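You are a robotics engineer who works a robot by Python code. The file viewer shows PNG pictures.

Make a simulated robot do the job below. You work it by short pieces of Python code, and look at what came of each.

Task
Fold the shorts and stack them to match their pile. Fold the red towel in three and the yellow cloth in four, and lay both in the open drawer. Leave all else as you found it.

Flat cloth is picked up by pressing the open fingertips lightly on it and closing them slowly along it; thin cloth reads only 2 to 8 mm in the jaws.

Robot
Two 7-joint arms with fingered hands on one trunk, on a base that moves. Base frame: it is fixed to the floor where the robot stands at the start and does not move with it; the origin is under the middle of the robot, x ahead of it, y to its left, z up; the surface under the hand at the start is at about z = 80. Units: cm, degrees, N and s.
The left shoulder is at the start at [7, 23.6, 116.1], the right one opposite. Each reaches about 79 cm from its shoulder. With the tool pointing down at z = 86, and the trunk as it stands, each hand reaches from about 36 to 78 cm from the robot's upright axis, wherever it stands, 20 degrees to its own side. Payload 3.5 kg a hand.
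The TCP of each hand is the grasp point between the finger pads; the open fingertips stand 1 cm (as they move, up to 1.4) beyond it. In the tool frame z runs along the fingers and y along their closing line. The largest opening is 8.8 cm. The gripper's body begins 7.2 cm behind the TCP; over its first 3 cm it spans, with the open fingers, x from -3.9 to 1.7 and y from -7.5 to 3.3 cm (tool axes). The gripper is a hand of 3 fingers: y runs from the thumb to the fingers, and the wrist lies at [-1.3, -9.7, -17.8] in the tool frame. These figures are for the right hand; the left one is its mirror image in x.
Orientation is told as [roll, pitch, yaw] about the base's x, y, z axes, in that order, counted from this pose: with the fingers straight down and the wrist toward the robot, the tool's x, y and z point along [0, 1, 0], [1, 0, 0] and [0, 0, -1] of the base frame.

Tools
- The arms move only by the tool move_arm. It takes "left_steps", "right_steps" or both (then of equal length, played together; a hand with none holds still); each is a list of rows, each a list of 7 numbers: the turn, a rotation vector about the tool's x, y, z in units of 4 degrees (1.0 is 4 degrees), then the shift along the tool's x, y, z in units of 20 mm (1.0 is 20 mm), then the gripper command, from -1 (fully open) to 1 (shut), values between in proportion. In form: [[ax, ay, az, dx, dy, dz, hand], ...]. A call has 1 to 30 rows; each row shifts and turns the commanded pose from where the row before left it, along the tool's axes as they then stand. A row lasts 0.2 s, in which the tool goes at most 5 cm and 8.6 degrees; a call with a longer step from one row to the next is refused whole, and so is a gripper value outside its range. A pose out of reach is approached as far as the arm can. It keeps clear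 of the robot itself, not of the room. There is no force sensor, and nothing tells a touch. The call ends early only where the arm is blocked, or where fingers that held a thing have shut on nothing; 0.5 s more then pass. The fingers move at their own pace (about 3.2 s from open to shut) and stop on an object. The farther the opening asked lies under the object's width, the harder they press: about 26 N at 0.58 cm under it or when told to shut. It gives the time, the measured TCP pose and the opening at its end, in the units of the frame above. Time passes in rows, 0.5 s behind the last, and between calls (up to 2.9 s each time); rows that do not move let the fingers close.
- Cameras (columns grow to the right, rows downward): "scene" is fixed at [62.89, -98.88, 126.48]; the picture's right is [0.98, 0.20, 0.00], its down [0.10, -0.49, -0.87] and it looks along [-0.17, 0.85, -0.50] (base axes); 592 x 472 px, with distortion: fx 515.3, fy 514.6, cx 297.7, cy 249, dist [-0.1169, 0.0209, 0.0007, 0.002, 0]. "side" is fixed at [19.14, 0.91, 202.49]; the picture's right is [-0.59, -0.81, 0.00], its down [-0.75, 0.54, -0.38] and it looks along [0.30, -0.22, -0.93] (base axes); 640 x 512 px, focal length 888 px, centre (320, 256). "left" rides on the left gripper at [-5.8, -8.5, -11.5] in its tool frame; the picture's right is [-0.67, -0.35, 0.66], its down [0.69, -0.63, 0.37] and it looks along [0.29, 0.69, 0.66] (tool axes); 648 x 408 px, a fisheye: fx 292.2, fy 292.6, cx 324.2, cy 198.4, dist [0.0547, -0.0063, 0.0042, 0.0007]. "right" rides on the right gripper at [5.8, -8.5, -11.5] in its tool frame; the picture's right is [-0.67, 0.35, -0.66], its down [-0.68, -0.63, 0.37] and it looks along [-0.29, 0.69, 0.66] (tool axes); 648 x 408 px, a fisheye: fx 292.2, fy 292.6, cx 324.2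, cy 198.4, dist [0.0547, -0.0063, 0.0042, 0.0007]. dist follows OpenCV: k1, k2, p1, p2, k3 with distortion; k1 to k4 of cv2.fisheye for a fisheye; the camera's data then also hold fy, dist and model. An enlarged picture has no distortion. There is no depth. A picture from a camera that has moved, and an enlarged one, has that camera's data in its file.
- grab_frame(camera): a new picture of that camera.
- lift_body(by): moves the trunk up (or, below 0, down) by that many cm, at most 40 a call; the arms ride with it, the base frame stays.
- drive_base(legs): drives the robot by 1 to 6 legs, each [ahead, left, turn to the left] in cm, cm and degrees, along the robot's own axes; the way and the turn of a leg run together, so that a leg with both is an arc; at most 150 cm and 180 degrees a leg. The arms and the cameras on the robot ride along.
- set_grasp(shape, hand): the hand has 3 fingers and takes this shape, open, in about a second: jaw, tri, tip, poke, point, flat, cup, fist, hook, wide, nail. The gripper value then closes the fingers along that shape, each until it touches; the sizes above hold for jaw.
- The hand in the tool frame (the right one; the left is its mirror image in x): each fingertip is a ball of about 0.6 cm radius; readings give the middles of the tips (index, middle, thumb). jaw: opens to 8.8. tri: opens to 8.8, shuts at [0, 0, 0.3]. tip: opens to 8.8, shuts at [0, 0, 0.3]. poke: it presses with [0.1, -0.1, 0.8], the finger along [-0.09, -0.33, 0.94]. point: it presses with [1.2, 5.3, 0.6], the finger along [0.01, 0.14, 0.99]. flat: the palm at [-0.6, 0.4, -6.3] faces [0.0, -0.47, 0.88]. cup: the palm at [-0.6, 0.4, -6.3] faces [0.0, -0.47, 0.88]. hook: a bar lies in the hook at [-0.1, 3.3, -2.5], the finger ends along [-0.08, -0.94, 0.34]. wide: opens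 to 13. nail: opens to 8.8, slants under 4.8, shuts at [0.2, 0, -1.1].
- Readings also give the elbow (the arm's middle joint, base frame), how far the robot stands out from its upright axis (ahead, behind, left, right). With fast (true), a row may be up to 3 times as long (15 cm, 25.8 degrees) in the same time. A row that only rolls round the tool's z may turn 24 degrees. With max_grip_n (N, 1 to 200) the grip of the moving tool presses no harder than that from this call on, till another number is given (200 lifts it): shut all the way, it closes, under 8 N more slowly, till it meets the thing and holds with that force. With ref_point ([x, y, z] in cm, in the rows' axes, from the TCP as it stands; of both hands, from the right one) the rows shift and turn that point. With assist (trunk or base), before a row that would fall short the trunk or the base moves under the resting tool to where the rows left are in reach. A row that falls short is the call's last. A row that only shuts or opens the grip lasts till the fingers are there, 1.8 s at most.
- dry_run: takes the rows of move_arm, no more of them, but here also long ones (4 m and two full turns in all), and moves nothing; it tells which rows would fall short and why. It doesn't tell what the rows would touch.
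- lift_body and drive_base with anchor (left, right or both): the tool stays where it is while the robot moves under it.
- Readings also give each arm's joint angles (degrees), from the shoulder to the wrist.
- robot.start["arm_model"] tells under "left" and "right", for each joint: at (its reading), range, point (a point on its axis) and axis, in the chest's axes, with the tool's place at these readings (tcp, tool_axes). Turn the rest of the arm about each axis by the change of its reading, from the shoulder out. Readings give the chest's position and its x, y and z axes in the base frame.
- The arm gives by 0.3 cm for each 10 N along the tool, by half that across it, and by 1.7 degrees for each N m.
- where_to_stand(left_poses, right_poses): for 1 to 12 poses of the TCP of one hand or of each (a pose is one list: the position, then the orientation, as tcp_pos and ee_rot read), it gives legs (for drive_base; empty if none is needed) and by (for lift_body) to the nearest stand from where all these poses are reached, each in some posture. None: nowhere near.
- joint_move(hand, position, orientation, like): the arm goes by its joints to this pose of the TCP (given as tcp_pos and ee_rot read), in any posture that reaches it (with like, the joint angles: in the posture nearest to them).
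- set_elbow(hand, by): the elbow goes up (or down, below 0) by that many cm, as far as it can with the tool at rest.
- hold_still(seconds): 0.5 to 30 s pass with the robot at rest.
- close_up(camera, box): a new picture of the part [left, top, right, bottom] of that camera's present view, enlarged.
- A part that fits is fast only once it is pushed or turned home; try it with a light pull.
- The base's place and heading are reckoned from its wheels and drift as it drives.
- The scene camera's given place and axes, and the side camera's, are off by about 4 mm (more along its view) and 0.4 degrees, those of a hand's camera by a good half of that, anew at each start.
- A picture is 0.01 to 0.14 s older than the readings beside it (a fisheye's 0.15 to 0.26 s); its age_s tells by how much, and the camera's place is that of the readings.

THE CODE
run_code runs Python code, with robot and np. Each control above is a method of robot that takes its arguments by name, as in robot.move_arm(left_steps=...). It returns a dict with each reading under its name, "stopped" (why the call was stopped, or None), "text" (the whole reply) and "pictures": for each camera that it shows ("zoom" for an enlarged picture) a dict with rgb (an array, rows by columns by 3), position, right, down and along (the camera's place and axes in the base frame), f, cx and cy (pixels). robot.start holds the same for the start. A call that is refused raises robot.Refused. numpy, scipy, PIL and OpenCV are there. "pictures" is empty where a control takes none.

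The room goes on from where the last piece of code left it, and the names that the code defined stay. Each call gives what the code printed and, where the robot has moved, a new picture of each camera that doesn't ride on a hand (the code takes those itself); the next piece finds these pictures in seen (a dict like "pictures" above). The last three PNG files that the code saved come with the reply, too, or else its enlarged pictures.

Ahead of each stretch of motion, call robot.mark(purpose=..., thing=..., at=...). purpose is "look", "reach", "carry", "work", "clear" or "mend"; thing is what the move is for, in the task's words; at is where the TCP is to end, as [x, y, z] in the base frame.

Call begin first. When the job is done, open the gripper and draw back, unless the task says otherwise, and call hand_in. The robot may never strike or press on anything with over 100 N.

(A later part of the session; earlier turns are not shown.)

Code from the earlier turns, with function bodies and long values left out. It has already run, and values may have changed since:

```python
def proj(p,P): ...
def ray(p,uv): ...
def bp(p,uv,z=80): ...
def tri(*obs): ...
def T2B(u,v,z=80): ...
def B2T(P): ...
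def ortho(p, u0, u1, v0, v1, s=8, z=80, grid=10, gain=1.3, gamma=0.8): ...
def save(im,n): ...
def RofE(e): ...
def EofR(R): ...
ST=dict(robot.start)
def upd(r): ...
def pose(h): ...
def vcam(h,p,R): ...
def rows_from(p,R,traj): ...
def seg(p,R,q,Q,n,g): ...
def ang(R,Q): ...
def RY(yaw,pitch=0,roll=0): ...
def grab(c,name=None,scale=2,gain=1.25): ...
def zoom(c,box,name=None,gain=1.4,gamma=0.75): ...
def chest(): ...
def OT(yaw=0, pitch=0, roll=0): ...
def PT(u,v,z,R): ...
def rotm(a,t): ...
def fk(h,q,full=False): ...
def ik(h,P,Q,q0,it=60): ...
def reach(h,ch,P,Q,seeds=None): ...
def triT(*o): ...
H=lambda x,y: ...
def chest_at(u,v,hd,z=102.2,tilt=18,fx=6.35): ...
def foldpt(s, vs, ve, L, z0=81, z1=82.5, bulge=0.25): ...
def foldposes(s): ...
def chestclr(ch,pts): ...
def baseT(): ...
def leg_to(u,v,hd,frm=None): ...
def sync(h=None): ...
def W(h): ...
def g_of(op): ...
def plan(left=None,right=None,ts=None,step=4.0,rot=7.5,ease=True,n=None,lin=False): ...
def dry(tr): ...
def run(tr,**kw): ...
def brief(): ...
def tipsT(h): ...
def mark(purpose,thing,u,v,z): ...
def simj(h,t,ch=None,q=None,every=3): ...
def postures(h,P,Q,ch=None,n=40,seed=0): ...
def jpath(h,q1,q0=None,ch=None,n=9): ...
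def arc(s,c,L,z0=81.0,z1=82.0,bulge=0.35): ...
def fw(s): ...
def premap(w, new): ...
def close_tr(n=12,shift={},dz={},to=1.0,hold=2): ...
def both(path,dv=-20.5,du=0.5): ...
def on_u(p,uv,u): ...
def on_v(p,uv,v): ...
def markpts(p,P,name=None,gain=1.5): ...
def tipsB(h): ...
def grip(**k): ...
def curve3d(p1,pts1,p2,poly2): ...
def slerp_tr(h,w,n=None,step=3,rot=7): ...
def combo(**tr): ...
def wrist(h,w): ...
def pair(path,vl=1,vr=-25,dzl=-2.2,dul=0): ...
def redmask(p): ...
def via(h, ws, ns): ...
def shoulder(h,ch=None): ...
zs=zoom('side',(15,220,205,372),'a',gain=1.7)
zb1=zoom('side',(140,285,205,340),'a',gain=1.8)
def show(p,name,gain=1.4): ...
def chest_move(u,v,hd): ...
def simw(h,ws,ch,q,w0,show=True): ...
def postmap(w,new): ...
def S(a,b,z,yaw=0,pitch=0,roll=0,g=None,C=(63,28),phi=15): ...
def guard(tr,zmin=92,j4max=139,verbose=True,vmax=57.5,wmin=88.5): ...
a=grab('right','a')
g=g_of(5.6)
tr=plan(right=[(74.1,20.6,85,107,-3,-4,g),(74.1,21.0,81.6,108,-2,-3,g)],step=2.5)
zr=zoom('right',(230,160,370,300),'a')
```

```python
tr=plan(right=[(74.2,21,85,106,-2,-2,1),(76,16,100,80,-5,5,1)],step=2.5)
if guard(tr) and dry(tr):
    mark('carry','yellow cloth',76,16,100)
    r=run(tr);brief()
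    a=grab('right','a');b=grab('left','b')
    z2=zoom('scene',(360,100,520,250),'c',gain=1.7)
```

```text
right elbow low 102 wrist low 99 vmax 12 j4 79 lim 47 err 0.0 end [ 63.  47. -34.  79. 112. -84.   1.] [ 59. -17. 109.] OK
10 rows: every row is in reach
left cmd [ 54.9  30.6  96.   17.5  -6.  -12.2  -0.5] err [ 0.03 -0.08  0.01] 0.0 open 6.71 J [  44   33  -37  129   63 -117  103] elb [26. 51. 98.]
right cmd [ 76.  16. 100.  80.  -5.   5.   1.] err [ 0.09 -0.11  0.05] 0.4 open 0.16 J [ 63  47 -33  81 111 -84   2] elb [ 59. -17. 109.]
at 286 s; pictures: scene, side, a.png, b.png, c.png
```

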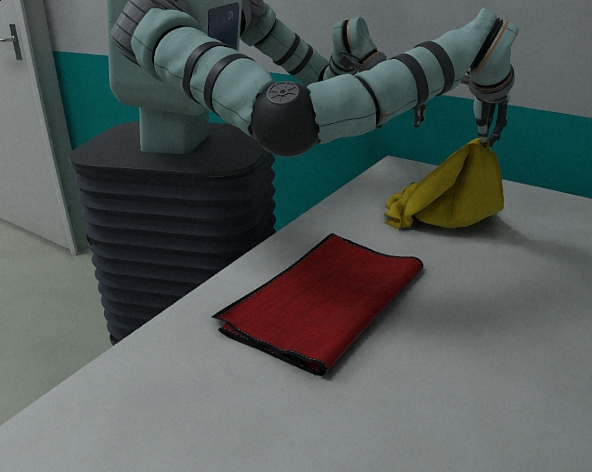

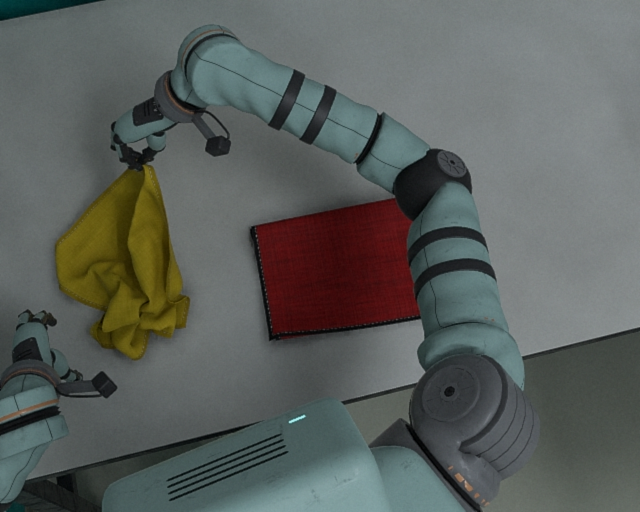

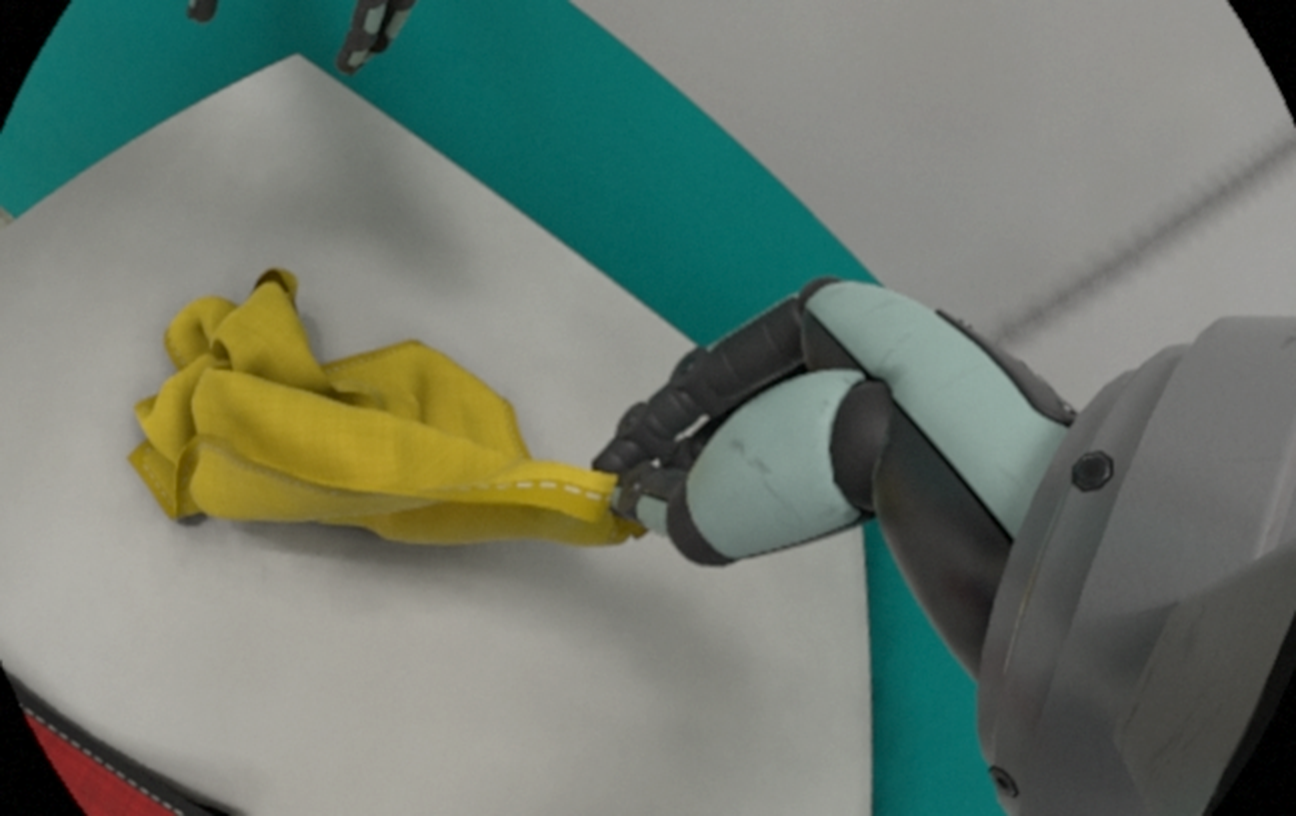

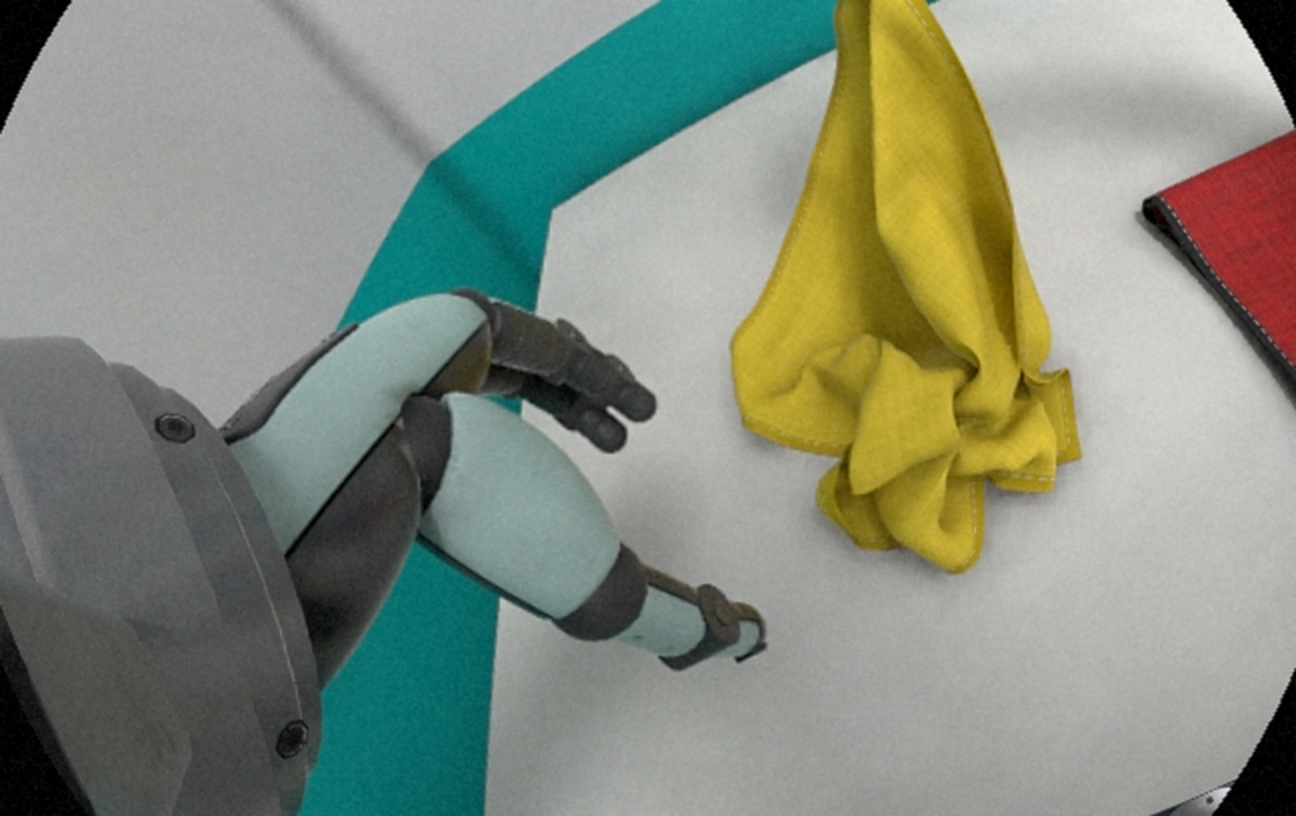

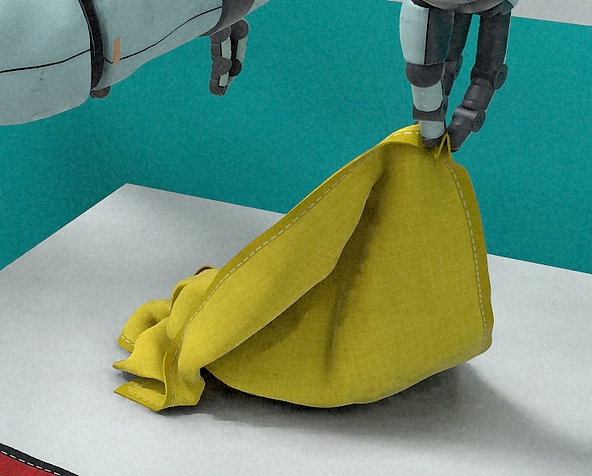

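```python
zb1=zoom('left',(440,150,570,280),'a')
zb2=zoom('right',(45,170,145,270),'b')
zb3=zoom('side',(130,280,205,345),'c',gain=1.8)
```

```text
at 290 s; pictures: a.png, b.png, c.png
```

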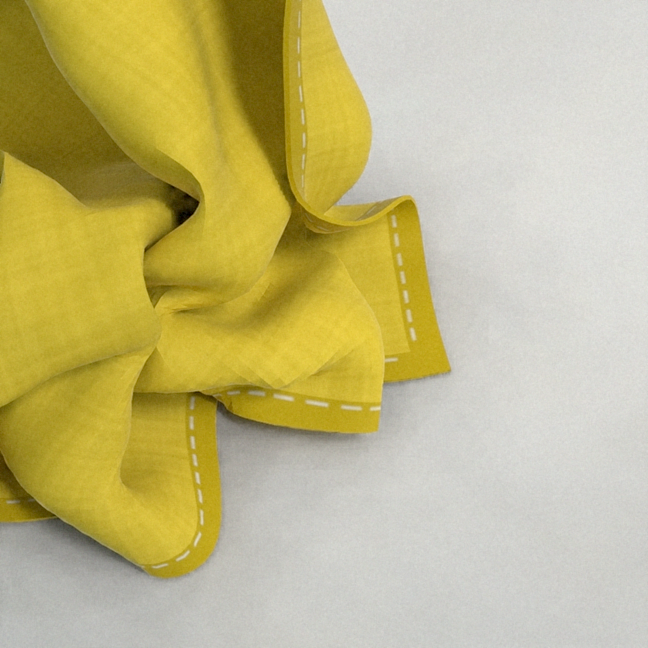

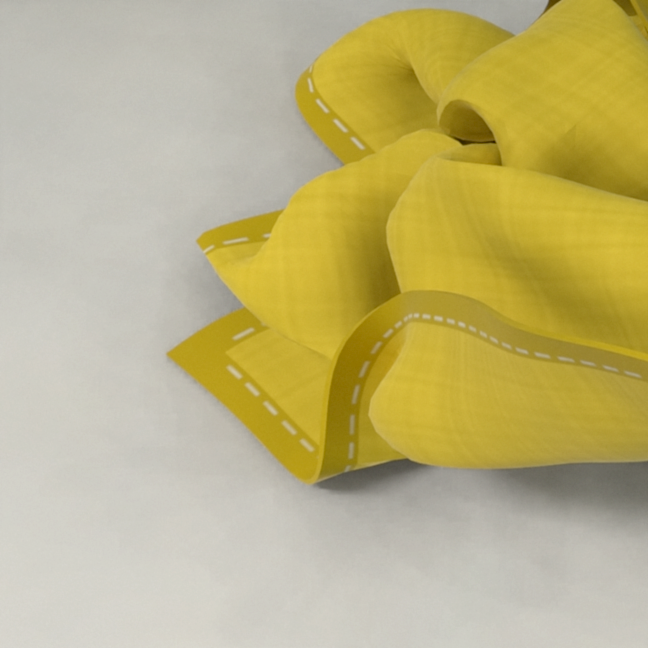

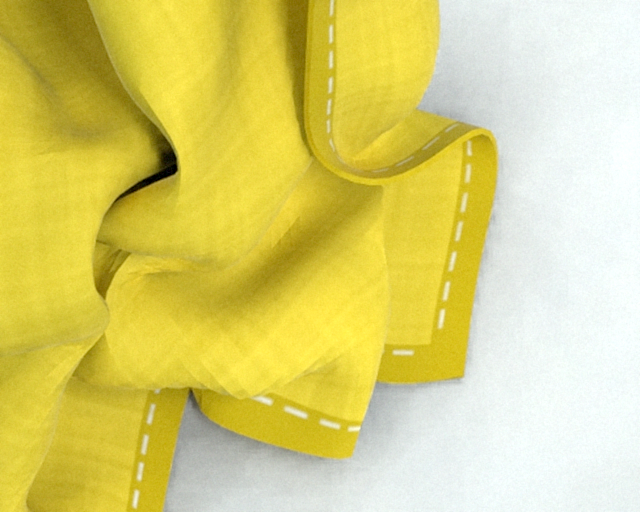

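```python
tr=plan(right=[(84,8,100,62,-8,5,1)],step=2)
if guard(tr) and dry(tr):
    mark('carry','yellow cloth',84,8,100)
    r=run(tr);brief()
    b=grab('left','b');a=grab('right','a')
    z2=zoom('side',(60,130,260,370),'c',gain=1.7)
```

```text
right elbow low 109 wrist low 116 vmax 4 j4 79 lim 53 err 0.0 end [ 59.  53. -28.  73. 106. -77.   2.] [ 58. -21. 109.] OK
7 rows: every row is in reach
left cmd [ 54.9  30.6  96.   17.5  -6.  -12.2  -0.5] err [ 0.04 -0.1   0.01] 0.0 open 6.71 J [  44   33  -37  129   63 -117  103] elb [26. 51. 98.]
right cmd [ 84.   8. 100.  62.  -8.   5.   1.] err [ 0.07 -0.18 -0.05] 0.1 open 0.16 J [ 59  53 -28  74 106 -77   2] elb [ 58. -21. 109.]
at 294 s; pictures: scene, side, b.png, a.png, c.png
```

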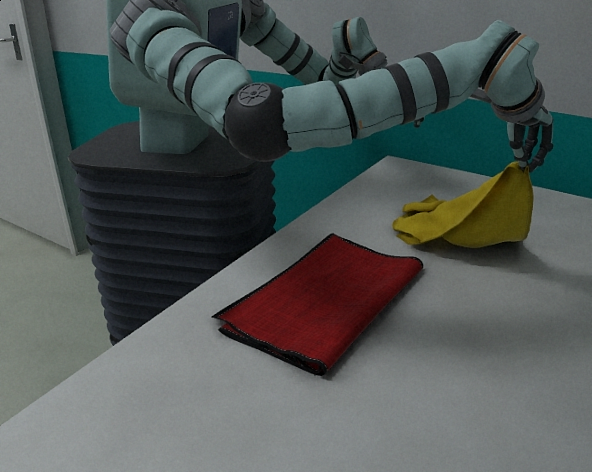

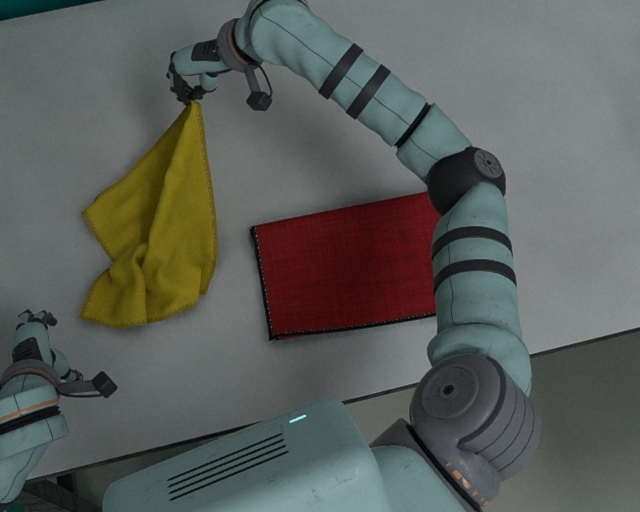

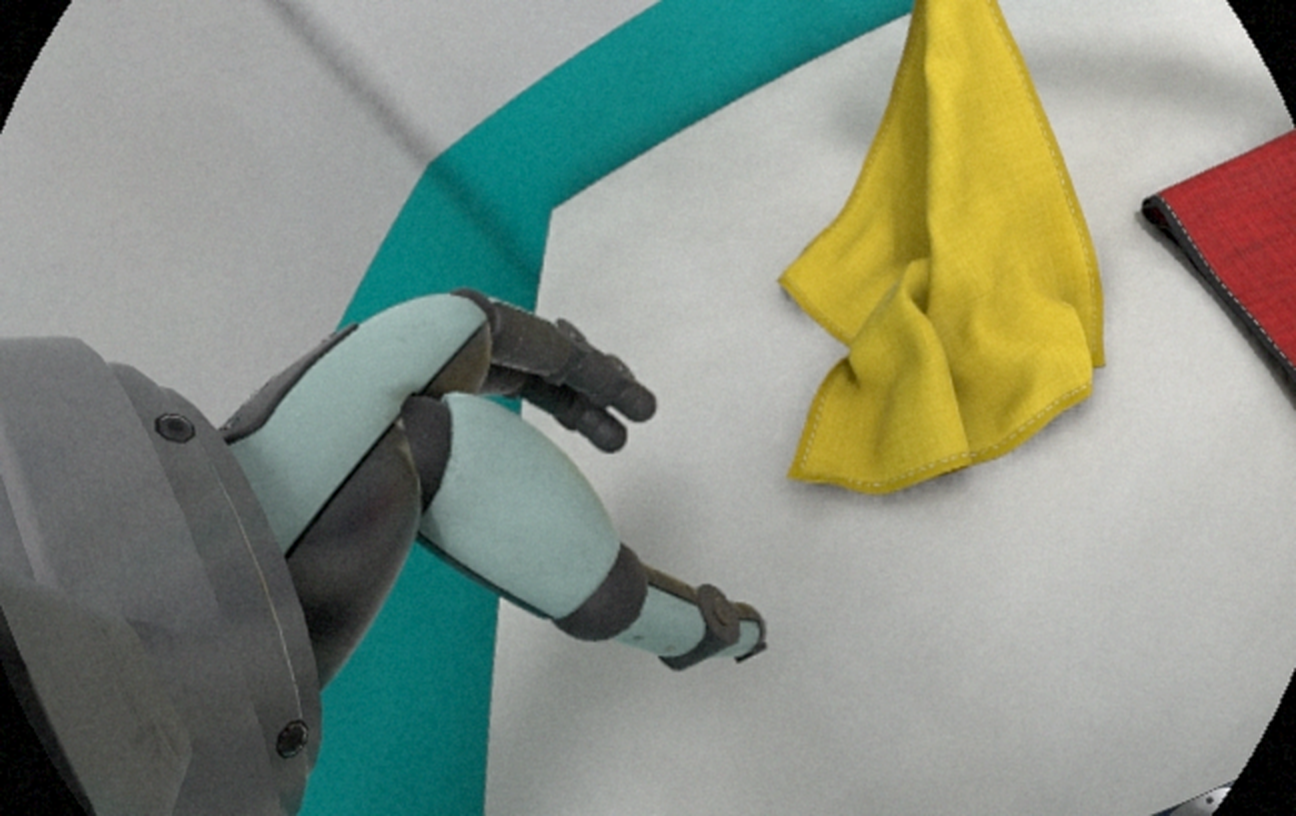

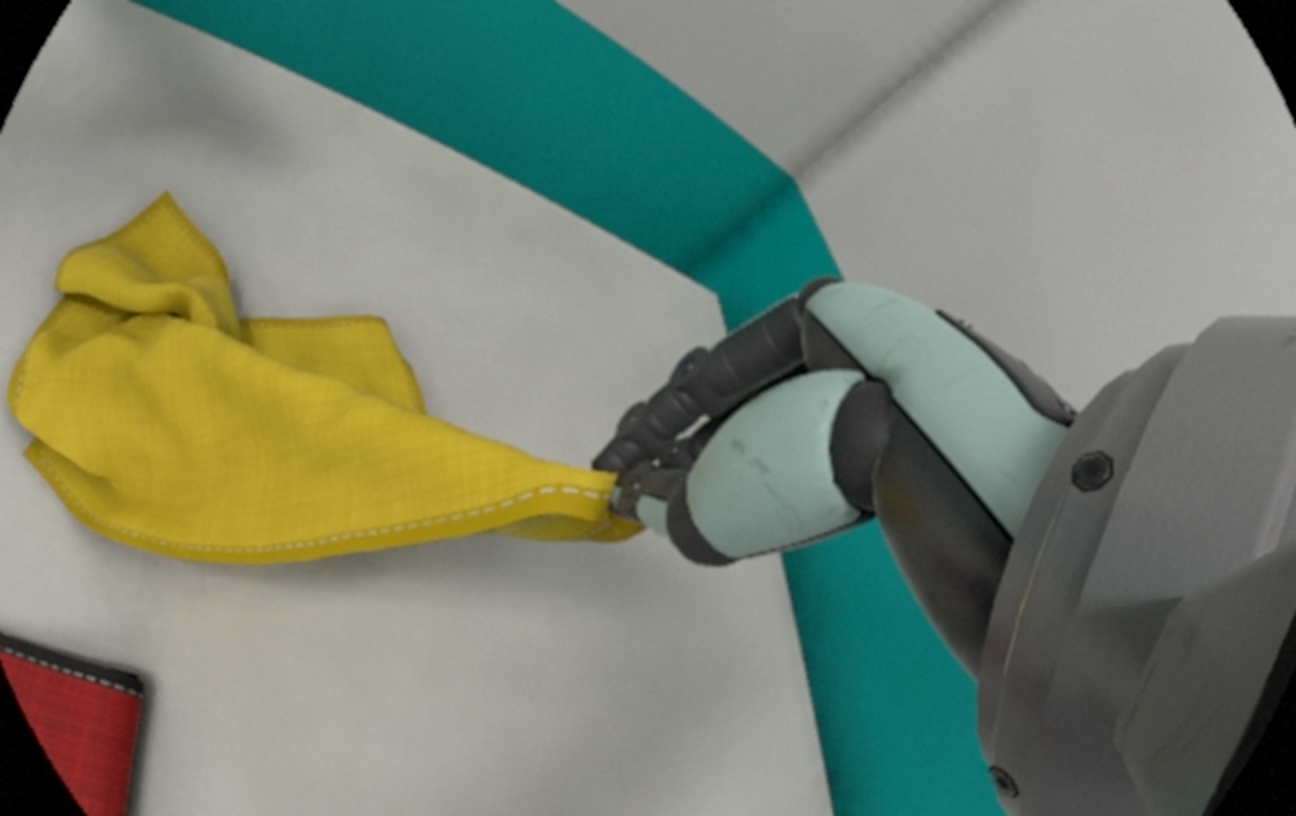

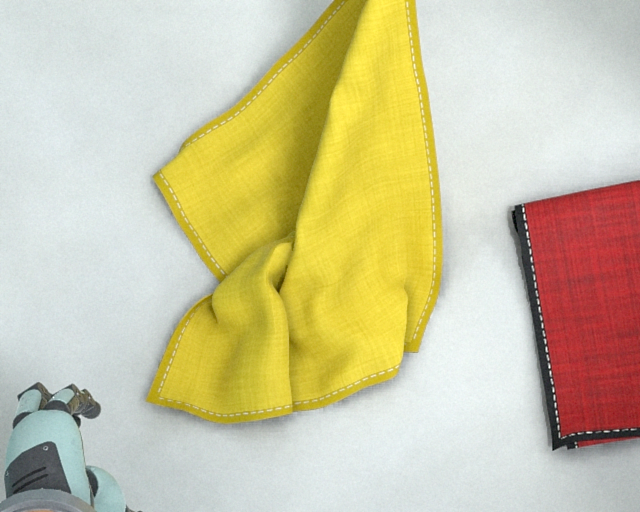

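```python
zb1=zoom('left',(490,120,590,220),'a')
zs=zoom('side',(60,180,240,340))
save(ortho(zs,55,90,5,40,s=24,z=80.4,grid=5,gain=1.7),'b')
zb2=zoom('scene',(385,190,470,258),'c',gain=1.9)
```

```text
at 298 s; pictures: a.png, b.png, c.png
```

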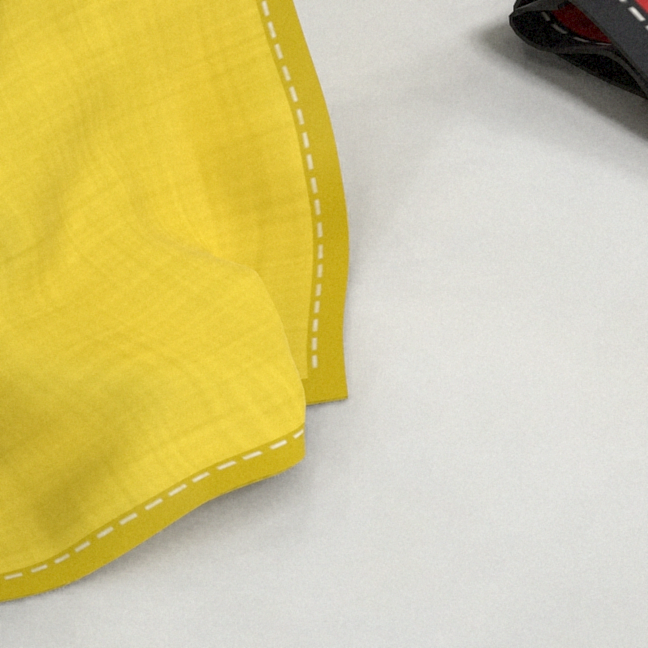

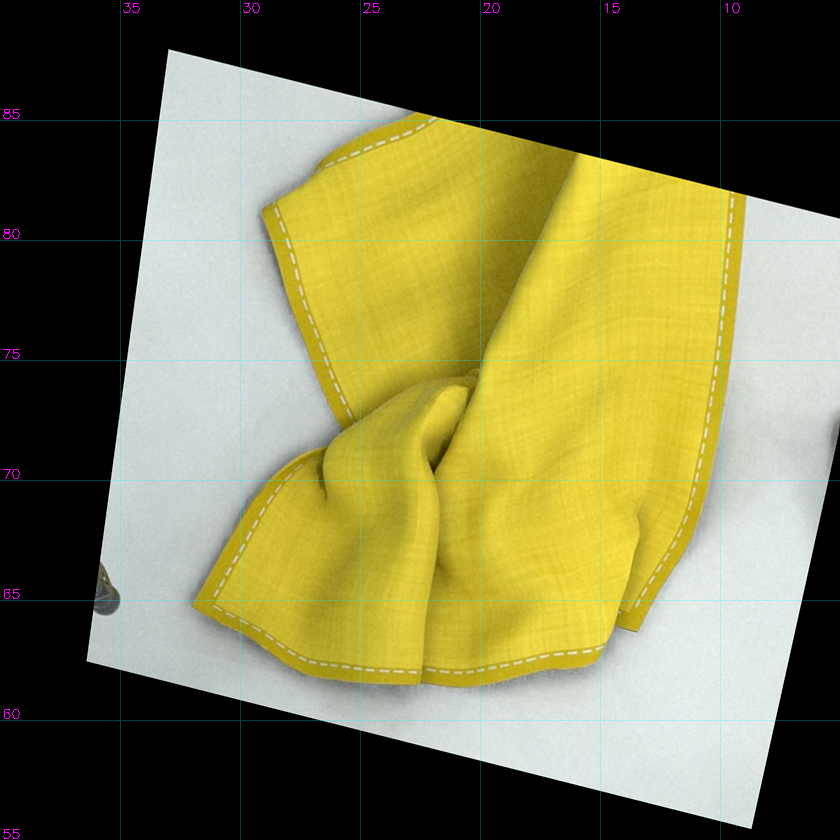

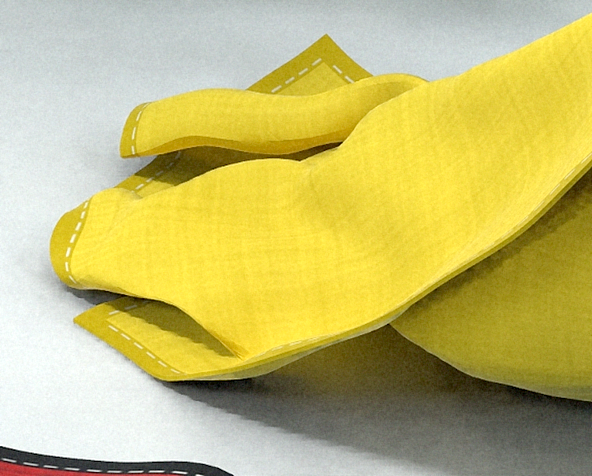

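```python
print(B2T(bp(zb1,[(347,398),(345,340),(349,260),(305,404)],80.25)).round(2))
print('pleat',B2T(bp(zb1,[(305,440),(300,370),(255,270)],81.8)).round(2))
print(triT((zb1,(347,398)),(zb2,(74,319))),triT((zb1,(305,450)),(zb2,(58,270))))
```

```text
[[63.68 12.94 80.25]
 [65.19 12.1  80.25]
 [67.35 10.75 80.25]
 [63.9  13.64 80.25]]
pleat [[62.06 14.74 81.8 ]
 [63.79 13.85 81.8 ]
 [66.91 13.01 81.8 ]]
([64.0, 13.0, 80.1], [0.21, 0.21]) ([62.8, 14.5, 80.6], [0.22, 0.22])
at 298 s; pictures: none, as the robot has not moved
```

```python
tr=plan(right=[(77,14,114,45,-15,5,1),(71,12,125,30,-25,8,1),(69,10,133,25,-30,8,1)],left=[(56,31,97,16,-4,-25,g_of(6.5)),(58,30,99,15,-2,-45,g_of(6.5)),(60,29,101,15,0,-65,g_of(6.5))],step=2.5)
if guard(tr) and dry(tr):
    mark('carry','yellow cloth',69,10,133)
    r=run(tr);r=upd(robot.hold_still(seconds=1.5));brief()
    b=grab('left','b');a=grab('right','a')
```

```text
left elbow low 999 wrist low 107 vmax 52 j4 128 lim 16 err 0.0 end [ 32.  26. -16. 113.  78. -67.  74.] [22. 48. 93.] OK
right elbow low 110 wrist low 117 vmax 2 j4 117 lim 27 err 0.0 end [  94.   73.  -33.  115.   97. -103.   92.] [ 57. -24. 127.] OK
17 rows: every row is in reach
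left cmd [ 60.   29.  101.   15.    0.  -65.   -0.5] err [ 0.03 -0.08  0.01] 0.3 open 6.71 J [ 32  26 -15 114  78 -68  74] elb [22. 48. 93.]
right cmd [ 69.  10. 133.  25. -30.   8.   1.] err [ 0.02 -0.09  0.  ] 0.2 open 0.16 J [  95   73  -34  116   98 -103   93] elb [ 57. -24. 127.]
at 307 s; pictures: scene, side, b.png, a.png
```

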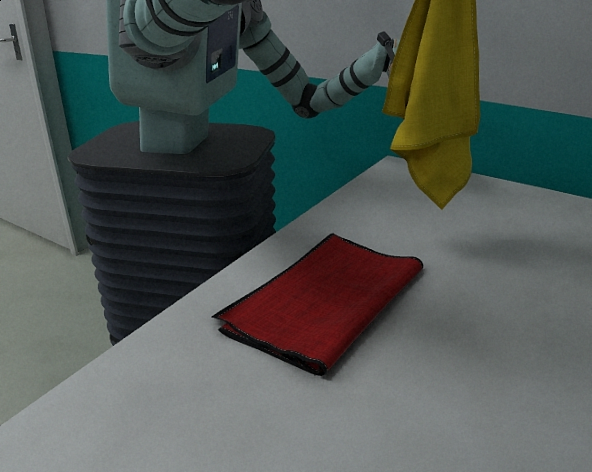

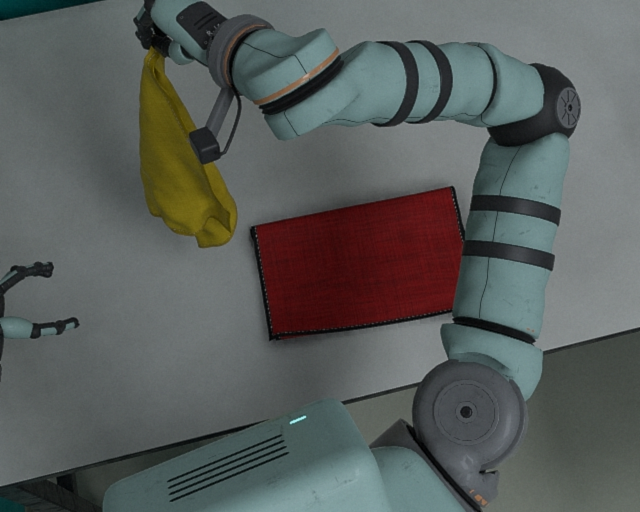

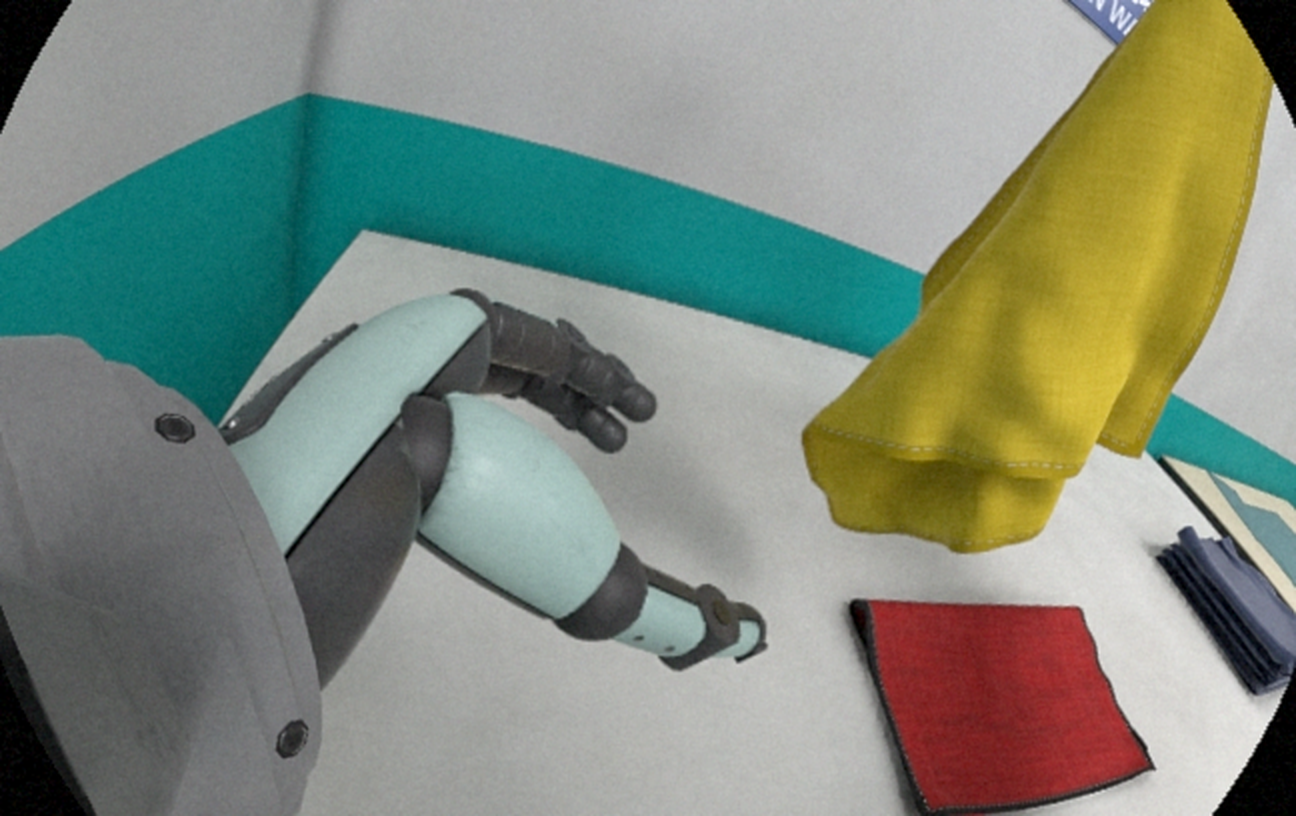

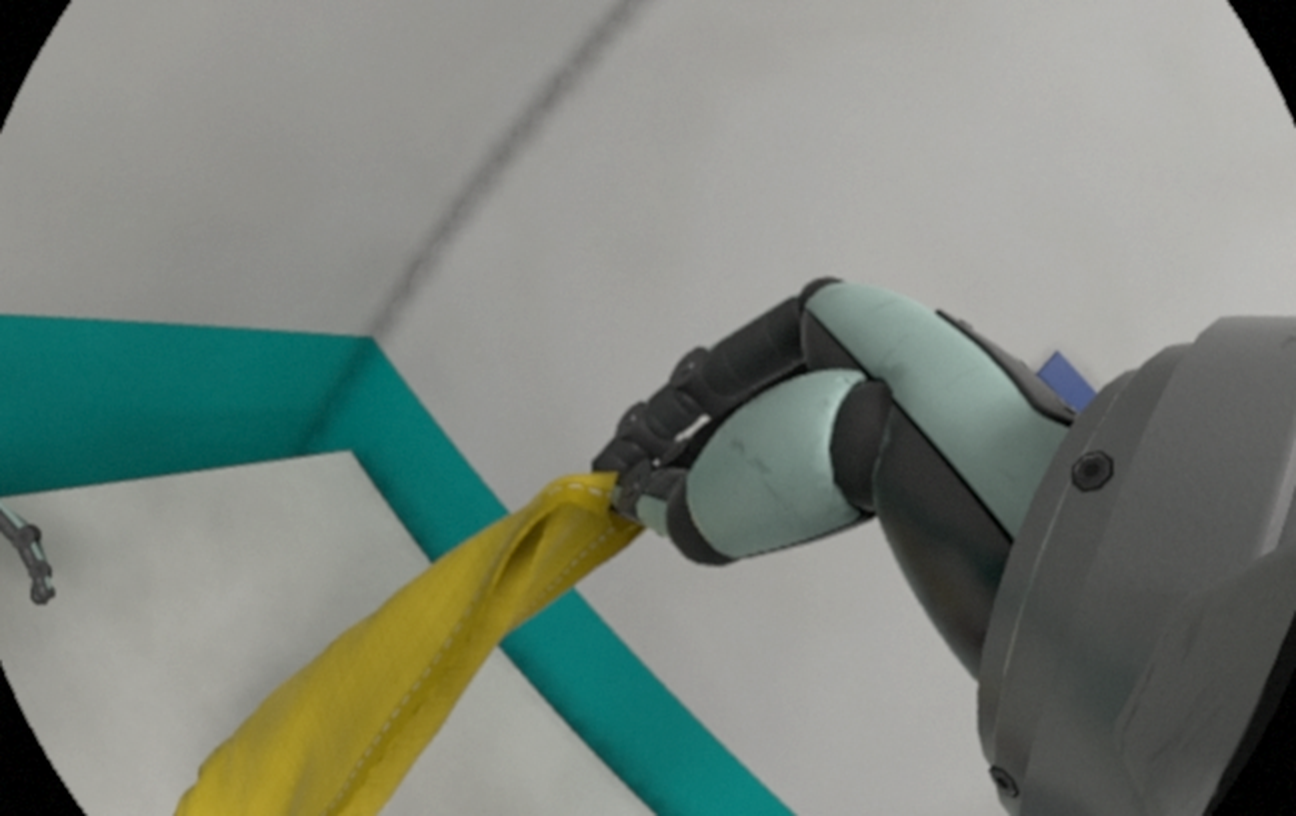

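```python
z1=zoom('scene',(340,40,520,220),'a',gain=1.9)
z2=zoom('left',(470,110,630,290),'b')
z3=zoom('side',(130,130,270,260),'c',gain=1.8)
```

```text
at 311 s; pictures: a.png, b.png, c.png
```

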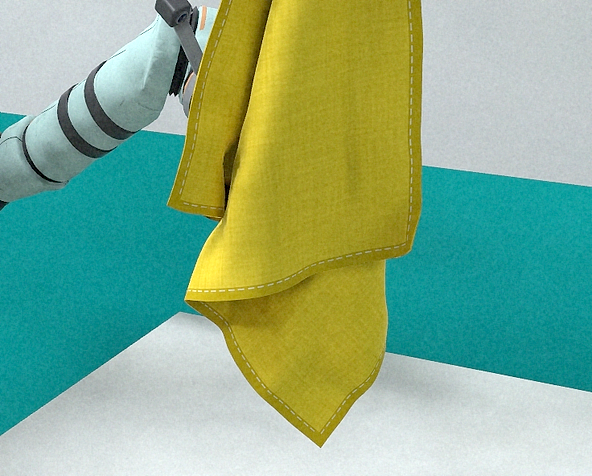

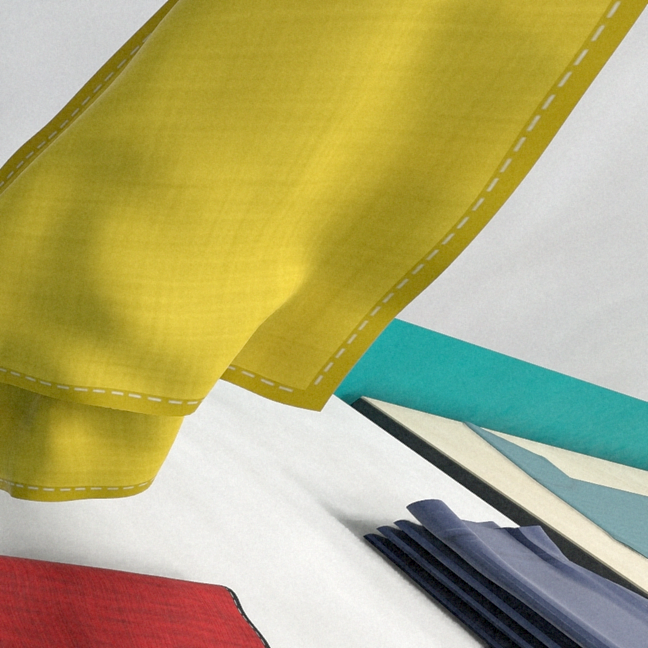

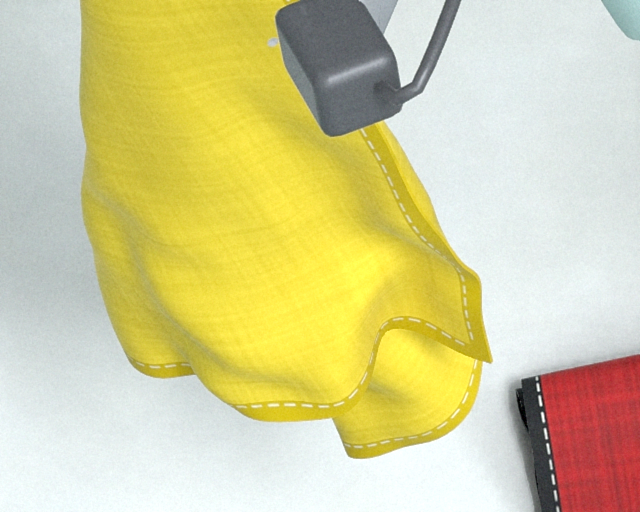

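```python
print('B s/side',triT((z1,(167,206)),(z3,(492,362))),'s/left',triT((z1,(167,206)),(z2,(321,411))),'left/side',triT((z3,(492,362)),(z2,(321,411))))
print('D',B2T(bp(z1,[(412,255)],101)))
```

```text
B s/side ([62.5, 6.1, 104.7], [0.0, 0.0]) s/left ([62.3, 6.4, 104.6], [0.13, 0.13]) left/side ([62.4, 6.0, 104.6], [0.15, 0.15])
D [[ 75.26  16.63 101.  ]]
at 311 s; pictures: none, as the robot has not moved
```

```python
print('AB');print(curve3d(z1,[(178,170),(188,135),(197,80),(210,30)],z3,[(492,362),(483,335),(481,300),(478,280),(455,252),(425,213),(400,168),(378,128)]))
print('BC');print(curve3d(z1,[(185,212),(205,215),(221,218)],z3,[(492,362),(470,357),(440,342),(415,331),(395,329),(380,340),(372,370),(355,405),(335,417),(300,420),(245,413)]))
print('BC2');print(curve3d(z2,[(290,405),(255,393),(228,380),(190,414),(120,410),(60,400),(0,385)],z3,[(492,362),(470,357),(440,342),(415,331),(395,329),(380,340),(372,370),(355,405),(335,417),(300,420),(245,413),(200,385),(170,340)]))
```

```text
AB
[[ 63.1    6.1  107.     0.01]
 [ 63.5    6.1  109.1    0.  ]
 [ 63.5    6.8  112.1    0.01]
 [ 63.8    7.4  114.9    0.02]]
BC
[[ 63.4    7.   104.2    0.  ]
 [ 64.3    8.   104.     0.  ]
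 [ 63.4   13.   102.4    0.02]]
BC2
[[ 62.9    6.3  104.1    0.01]
 [ 63.6    7.1  103.9    0.01]
 [ 61.9   12.   105.     0.  ]
 [ 64.6    7.   101.7    0.01]
 [ 65.     9.7  100.9    0.  ]
 [ 64.2   13.9  101.3    0.  ]
 [ 65.8   15.   100.4    0.02]]
at 311 s; pictures: none, as the robot has not moved
```

```python
ch=chest()
for w in [(69,12,133,-35,-30,8),(69,12,133,-35,-30,30),(69,12,133,-35,-10,40),(69,12,131,-40,-45,30),(69,12,131,-45,-25,50)]:
    simw('right',[w],ch,ST['right_joint angles'],W('right')[:6])
for yw in (40,55,70):
    q=simw('left',[(58,19,104,yw,0,-85),(63,15,104,yw,0,-85),(63,28,113,35,-5,-55),S(2,15.5,115,0,-5,-20)],ch,ST['left_joint angles'],W('left')[:6])
```

```text
r [ 69  12 133 -35 -30   8] q [ 146   49 -103   94  134 -145  170] elb [ 50 -10 143] vmax -10 zl 128 j4 116 e 0.0
r [ 69  12 133 -35 -30  30] q [ 150   60 -106  112  110 -120  170] elb [ 49 -16 143] vmax -16 zl 128 j4 117 e 0.0
r [ 69  12 133 -35 -10  40] q [ 142   69  -93  111  112 -111  170] elb [ 51 -20 140] vmax -19 zl 128 j4 115 e 0.0
r [ 69  12 131 -40 -45  30] q [ 168   41 -136  113  105 -101  170] elb [ 41  -9 148] vmax -9 zl 127 j4 123 e 1.7
r [ 69  12 131 -45 -25  50] q [ 168   57 -132  114  100  -87  170] elb [ 43 -16 147] vmax -16 zl 127 j4 122 e 4.4
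l [ 58  19 104  40   0 -85] q [  9  -7 -28 128  20 -56  92] elb [16 28 87] vmax 45 zl 999 j4 128 e 0.0
l [ 63  15 104  40   0 -85] q [ 16 -15 -28 115  13 -51  92] elb [20 25 88] vmax 27 zl 999 j4 124 e 0.0
l [ 63  28 113  35  -5 -55] q [  48   -7   -1  121   52 -116   96] elb [33 33 95] vmax 33 zl 999 j4 123 e 0.0
l [ 61  43 115  15  -5 -20] q [  65   15   12  103   96 -155   89] elb [ 37  45 104] vmax 45 zl 98 j4 119 e 0.0
l [ 58  19 104  55   0 -85] q [  1 -17 -36 127 -10 -51 101] elb [14 22 88] vmax 45 zl 999 j4 129 e 0.0
l [ 63  15 104  55   0 -85] q [ 10 -21 -36 113 -21 -49 111] elb [19 21 89] vmax 21 zl 999 j4 122 e 0.0
l [ 63  28 113  35  -5 -55] q [  48  -14    3  121   49 -118   90] elb [34 30 96] vmax 30 zl 999 j4 124 e 0.0
l [ 61  43 115  15  -5 -20] q [  66   11   16  103   97 -162   90] elb [ 37  43 104] vmax 43 zl 97 j4 119 e 0.0
l [ 58  19 104  70   0 -85] q [ -2 -21 -44 121 -44 -53 126] elb [14 19 89] vmax 46 zl 999 j4 129 e 0.0
l [ 63  15 104  70   0 -85] q [ 14 -21 -44 107 -45 -63 142] elb [20 22 90] vmax 22 zl 999 j4 117 e 0.0
l [ 63  28 113  35  -5 -55] q [  48  -16    5  121   48 -119   88] elb [34 29 96] vmax 29 zl 999 j4 124 e 0.0
l [ 61  43 115  15  -5 -20] q [  66   11   16  103   97 -162   90] elb [ 38  43 104] vmax 43 zl 97 j4 119 e 0.0
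at 311 s; pictures: none, as the robot has not moved
```

```python
for w in [(71,22,131,-20,-30,25),(71,22,131,-20,-20,35),(72,22,131,-25,-30,35)]:
    q=simw('right',[w,S(2,-15.5,118,5,-10,15)],ch,ST['right_joint angles'],W('right')[:6])
for yw in (45,55):
    q=simw('left',[(59,29,102,yw,0,-75),(64.5,24.5,103,yw,0,-80),(63,33,113,30,-5,-55),S(2,15.5,117,0,-10,-25)],ch,ST['left_joint angles'],W('left')[:6])
```

```text
r [ 71  22 131 -20 -30  25] q [ 116   46  -66   98   96 -137  157] elb [ 58  -8 132] vmax -8 zl 128 j4 115 e 0.0
r [ 69  14 118  20 -10  15] q [ 83  68 -42 117  97 -99 104] elb [ 59 -23 122] vmax -10 zl 122 j4 117 e 0.0
r [ 71  22 131 -20 -20  35] q [ 112   50  -60  100   93 -126  157] elb [ 58 -11 131] vmax -11 zl 128 j4 114 e 0.0
r [ 69  14 118  20 -10  15] q [ 84  68 -43 117  97 -99 104] elb [ 59 -23 122] vmax -13 zl 122 j4 117 e 0.0
r [ 72  22 131 -25 -30  35] q [ 111   47  -62  101   87 -134  161] elb [ 59  -9 130] vmax -9 zl 127 j4 115 e 0.0
r [ 69  14 118  20 -10  15] q [ 84  68 -43 117  97 -99 104] elb [ 59 -23 122] vmax -11 zl 122 j4 117 e 0.0
l [ 59  29 102  45   0 -75] q [ 16   5 -16 128  31 -67  97] elb [18 36 87] vmax 46 zl 999 j4 128 e 0.0
l [ 64  24 103  45   0 -80] q [ 22  -4 -19 117  21 -58  97] elb [22 32 88] vmax 34 zl 999 j4 125 e 0.0
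l [ 63  33 113  30  -5 -55] q [  49   18   -5  117   69 -102   99] elb [31 46 97] vmax 46 zl 999 j4 120 e 0.0
l [ 61  43 117  15 -10 -25] q [  62   36   -2  105   94 -119   81] elb [ 31  53 107] vmax 53 zl 999 j4 115 e 0.0
l [ 59  29 102  55   0 -75] q [ 13  -3 -20 130  14 -68 102] elb [17 31 87] vmax 46 zl 999 j4 130 e 0.0
l [ 64  24 103  55   0 -80] q [ 19 -10 -23 117   2 -58 105] elb [21 28 88] vmax 30 zl 999 j4 126 e 0.0
l [ 63  33 113  30  -5 -55] q [  49   11    0  117   68 -107   96] elb [32 43 97] vmax 43 zl 999 j4 122 e 0.0
l [ 61  43 117  15 -10 -25] q [  62   31    2  105   94 -126   81] elb [ 33  52 106] vmax 52 zl 999 j4 115 e 0.0
at 311 s; pictures: none, as the robot has not moved
```

```python
tr=plan(right=[(71,22,131.5,-22,-25,30,1)],left=[(56.5,30,102.8,50,0,-78,g_of(5))],step=1.5,rot=4.5)
if guard(tr) and dry(tr):
    mark('reach','yellow cloth',57,29.5,103)
    r=run(tr);r=upd(robot.hold_still(seconds=1.5));brief()
    b=grab('left','b')
    z1=zoom('scene',(350,20,530,200),'a',gain=1.9)
    z3=zoom('side',(20,130,200,330),'c',gain=1.8)
```

```text
left elbow low 999 wrist low 105 vmax 47 j4 134 lim 10 err 0.0 end [ 10.   1. -16. 134.  26. -66.  97.] [15. 33. 87.] OK
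right elbow low 127 wrist low 141 vmax 18 j4 115 lim 13 err 0.0 end [ 116.   47.  -64.   98.   96. -133.  159.] [ 58.  -9. 132.] OK
11 rows: every row is in reach
left cmd [ 56.5  30.  102.8  50.    0.  -78.   -0.1] err [ 0.06 -0.16  0.03] 0.0 open 4.99 J [ 12   8 -19 135  23 -65 106] elb [15. 36. 87.]
right cmd [ 71.   22.  131.5 -22.  -25.   30.    1. ] err [-0.04 -0.15  0.01] 0.2 open 0.16 J [ 117   48  -65   98   97 -133  160] elb [ 58.  -9. 133.]
at 320 s; pictures: scene, side, b.png, a.png, c.png
```

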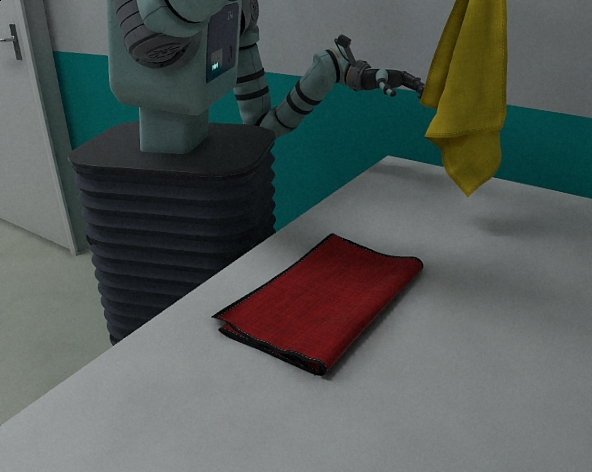

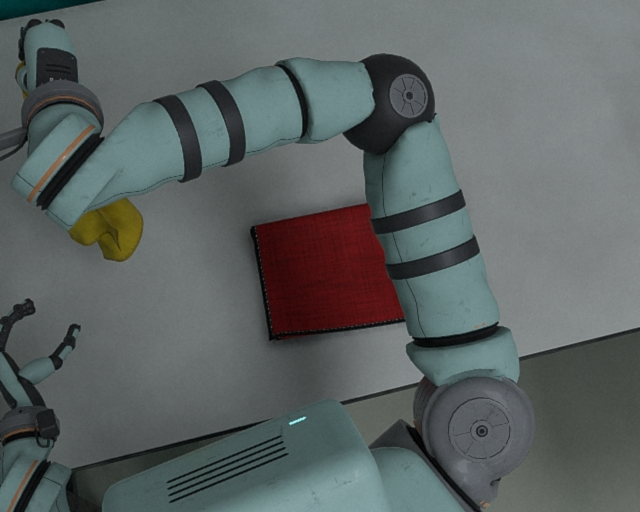

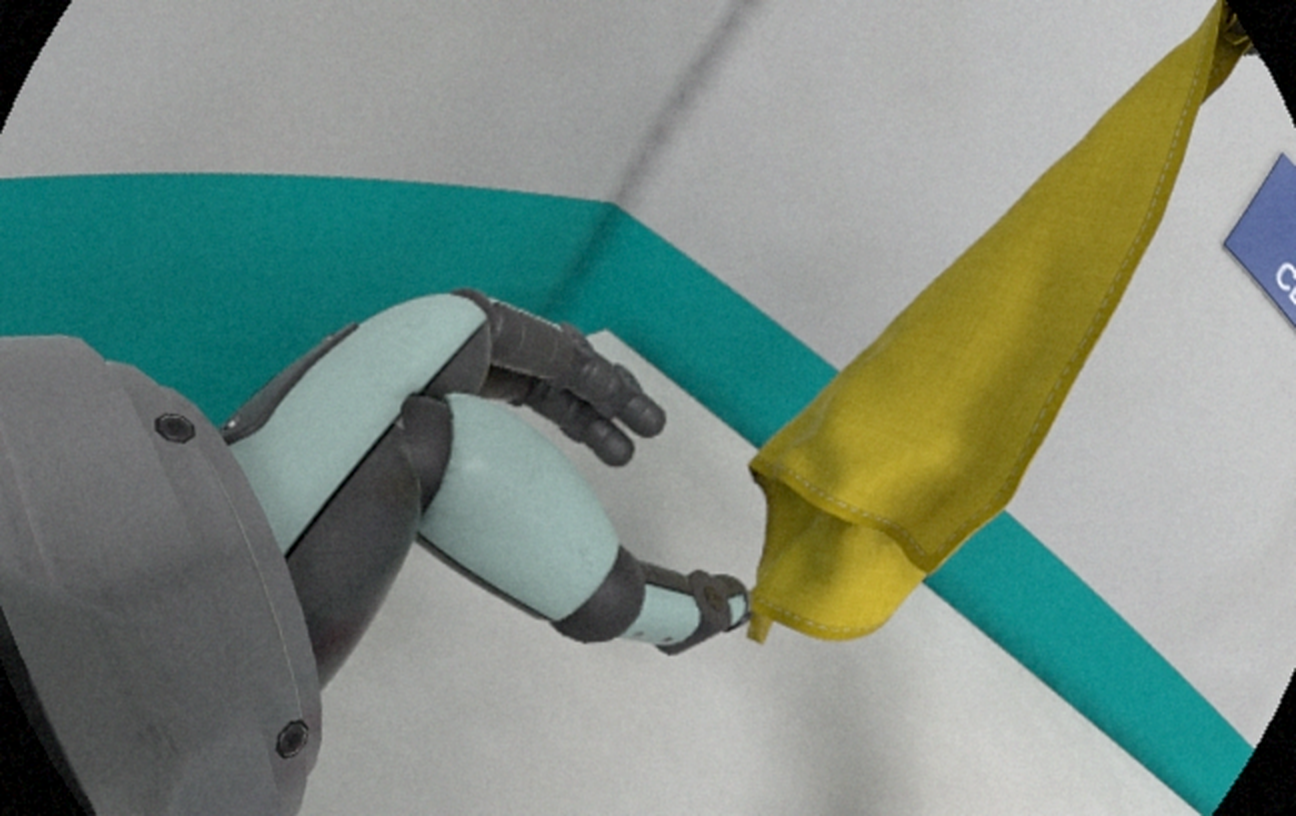

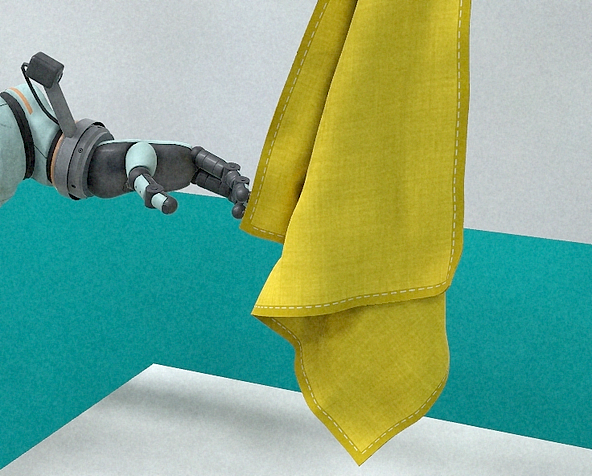

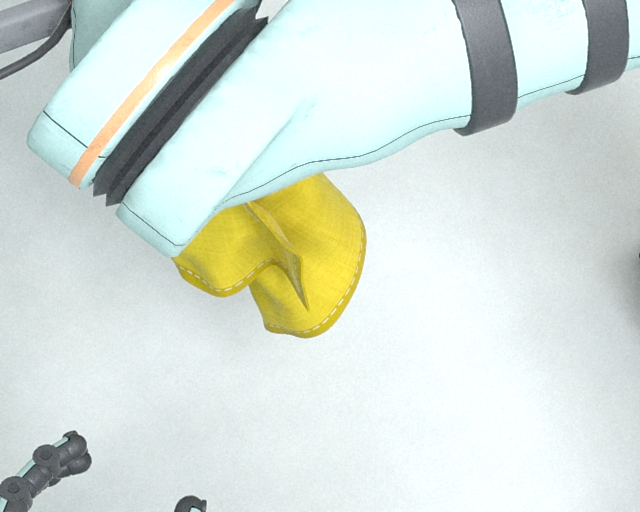

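```python
print('before',triT((z1,(240,227)),(z3,(308,311))))
z1=zoom('scene',(390,60,480,140),'a',gain=1.9)
z2=zoom('left',(400,190,560,350),'b')
z3=zoom('side',(60,180,150,270),'c',gain=1.8)
```

```text
before ([63.1, 21.4, 103.5], [0.18, 0.18])
at 323 s; pictures: a.png, b.png, c.png
```

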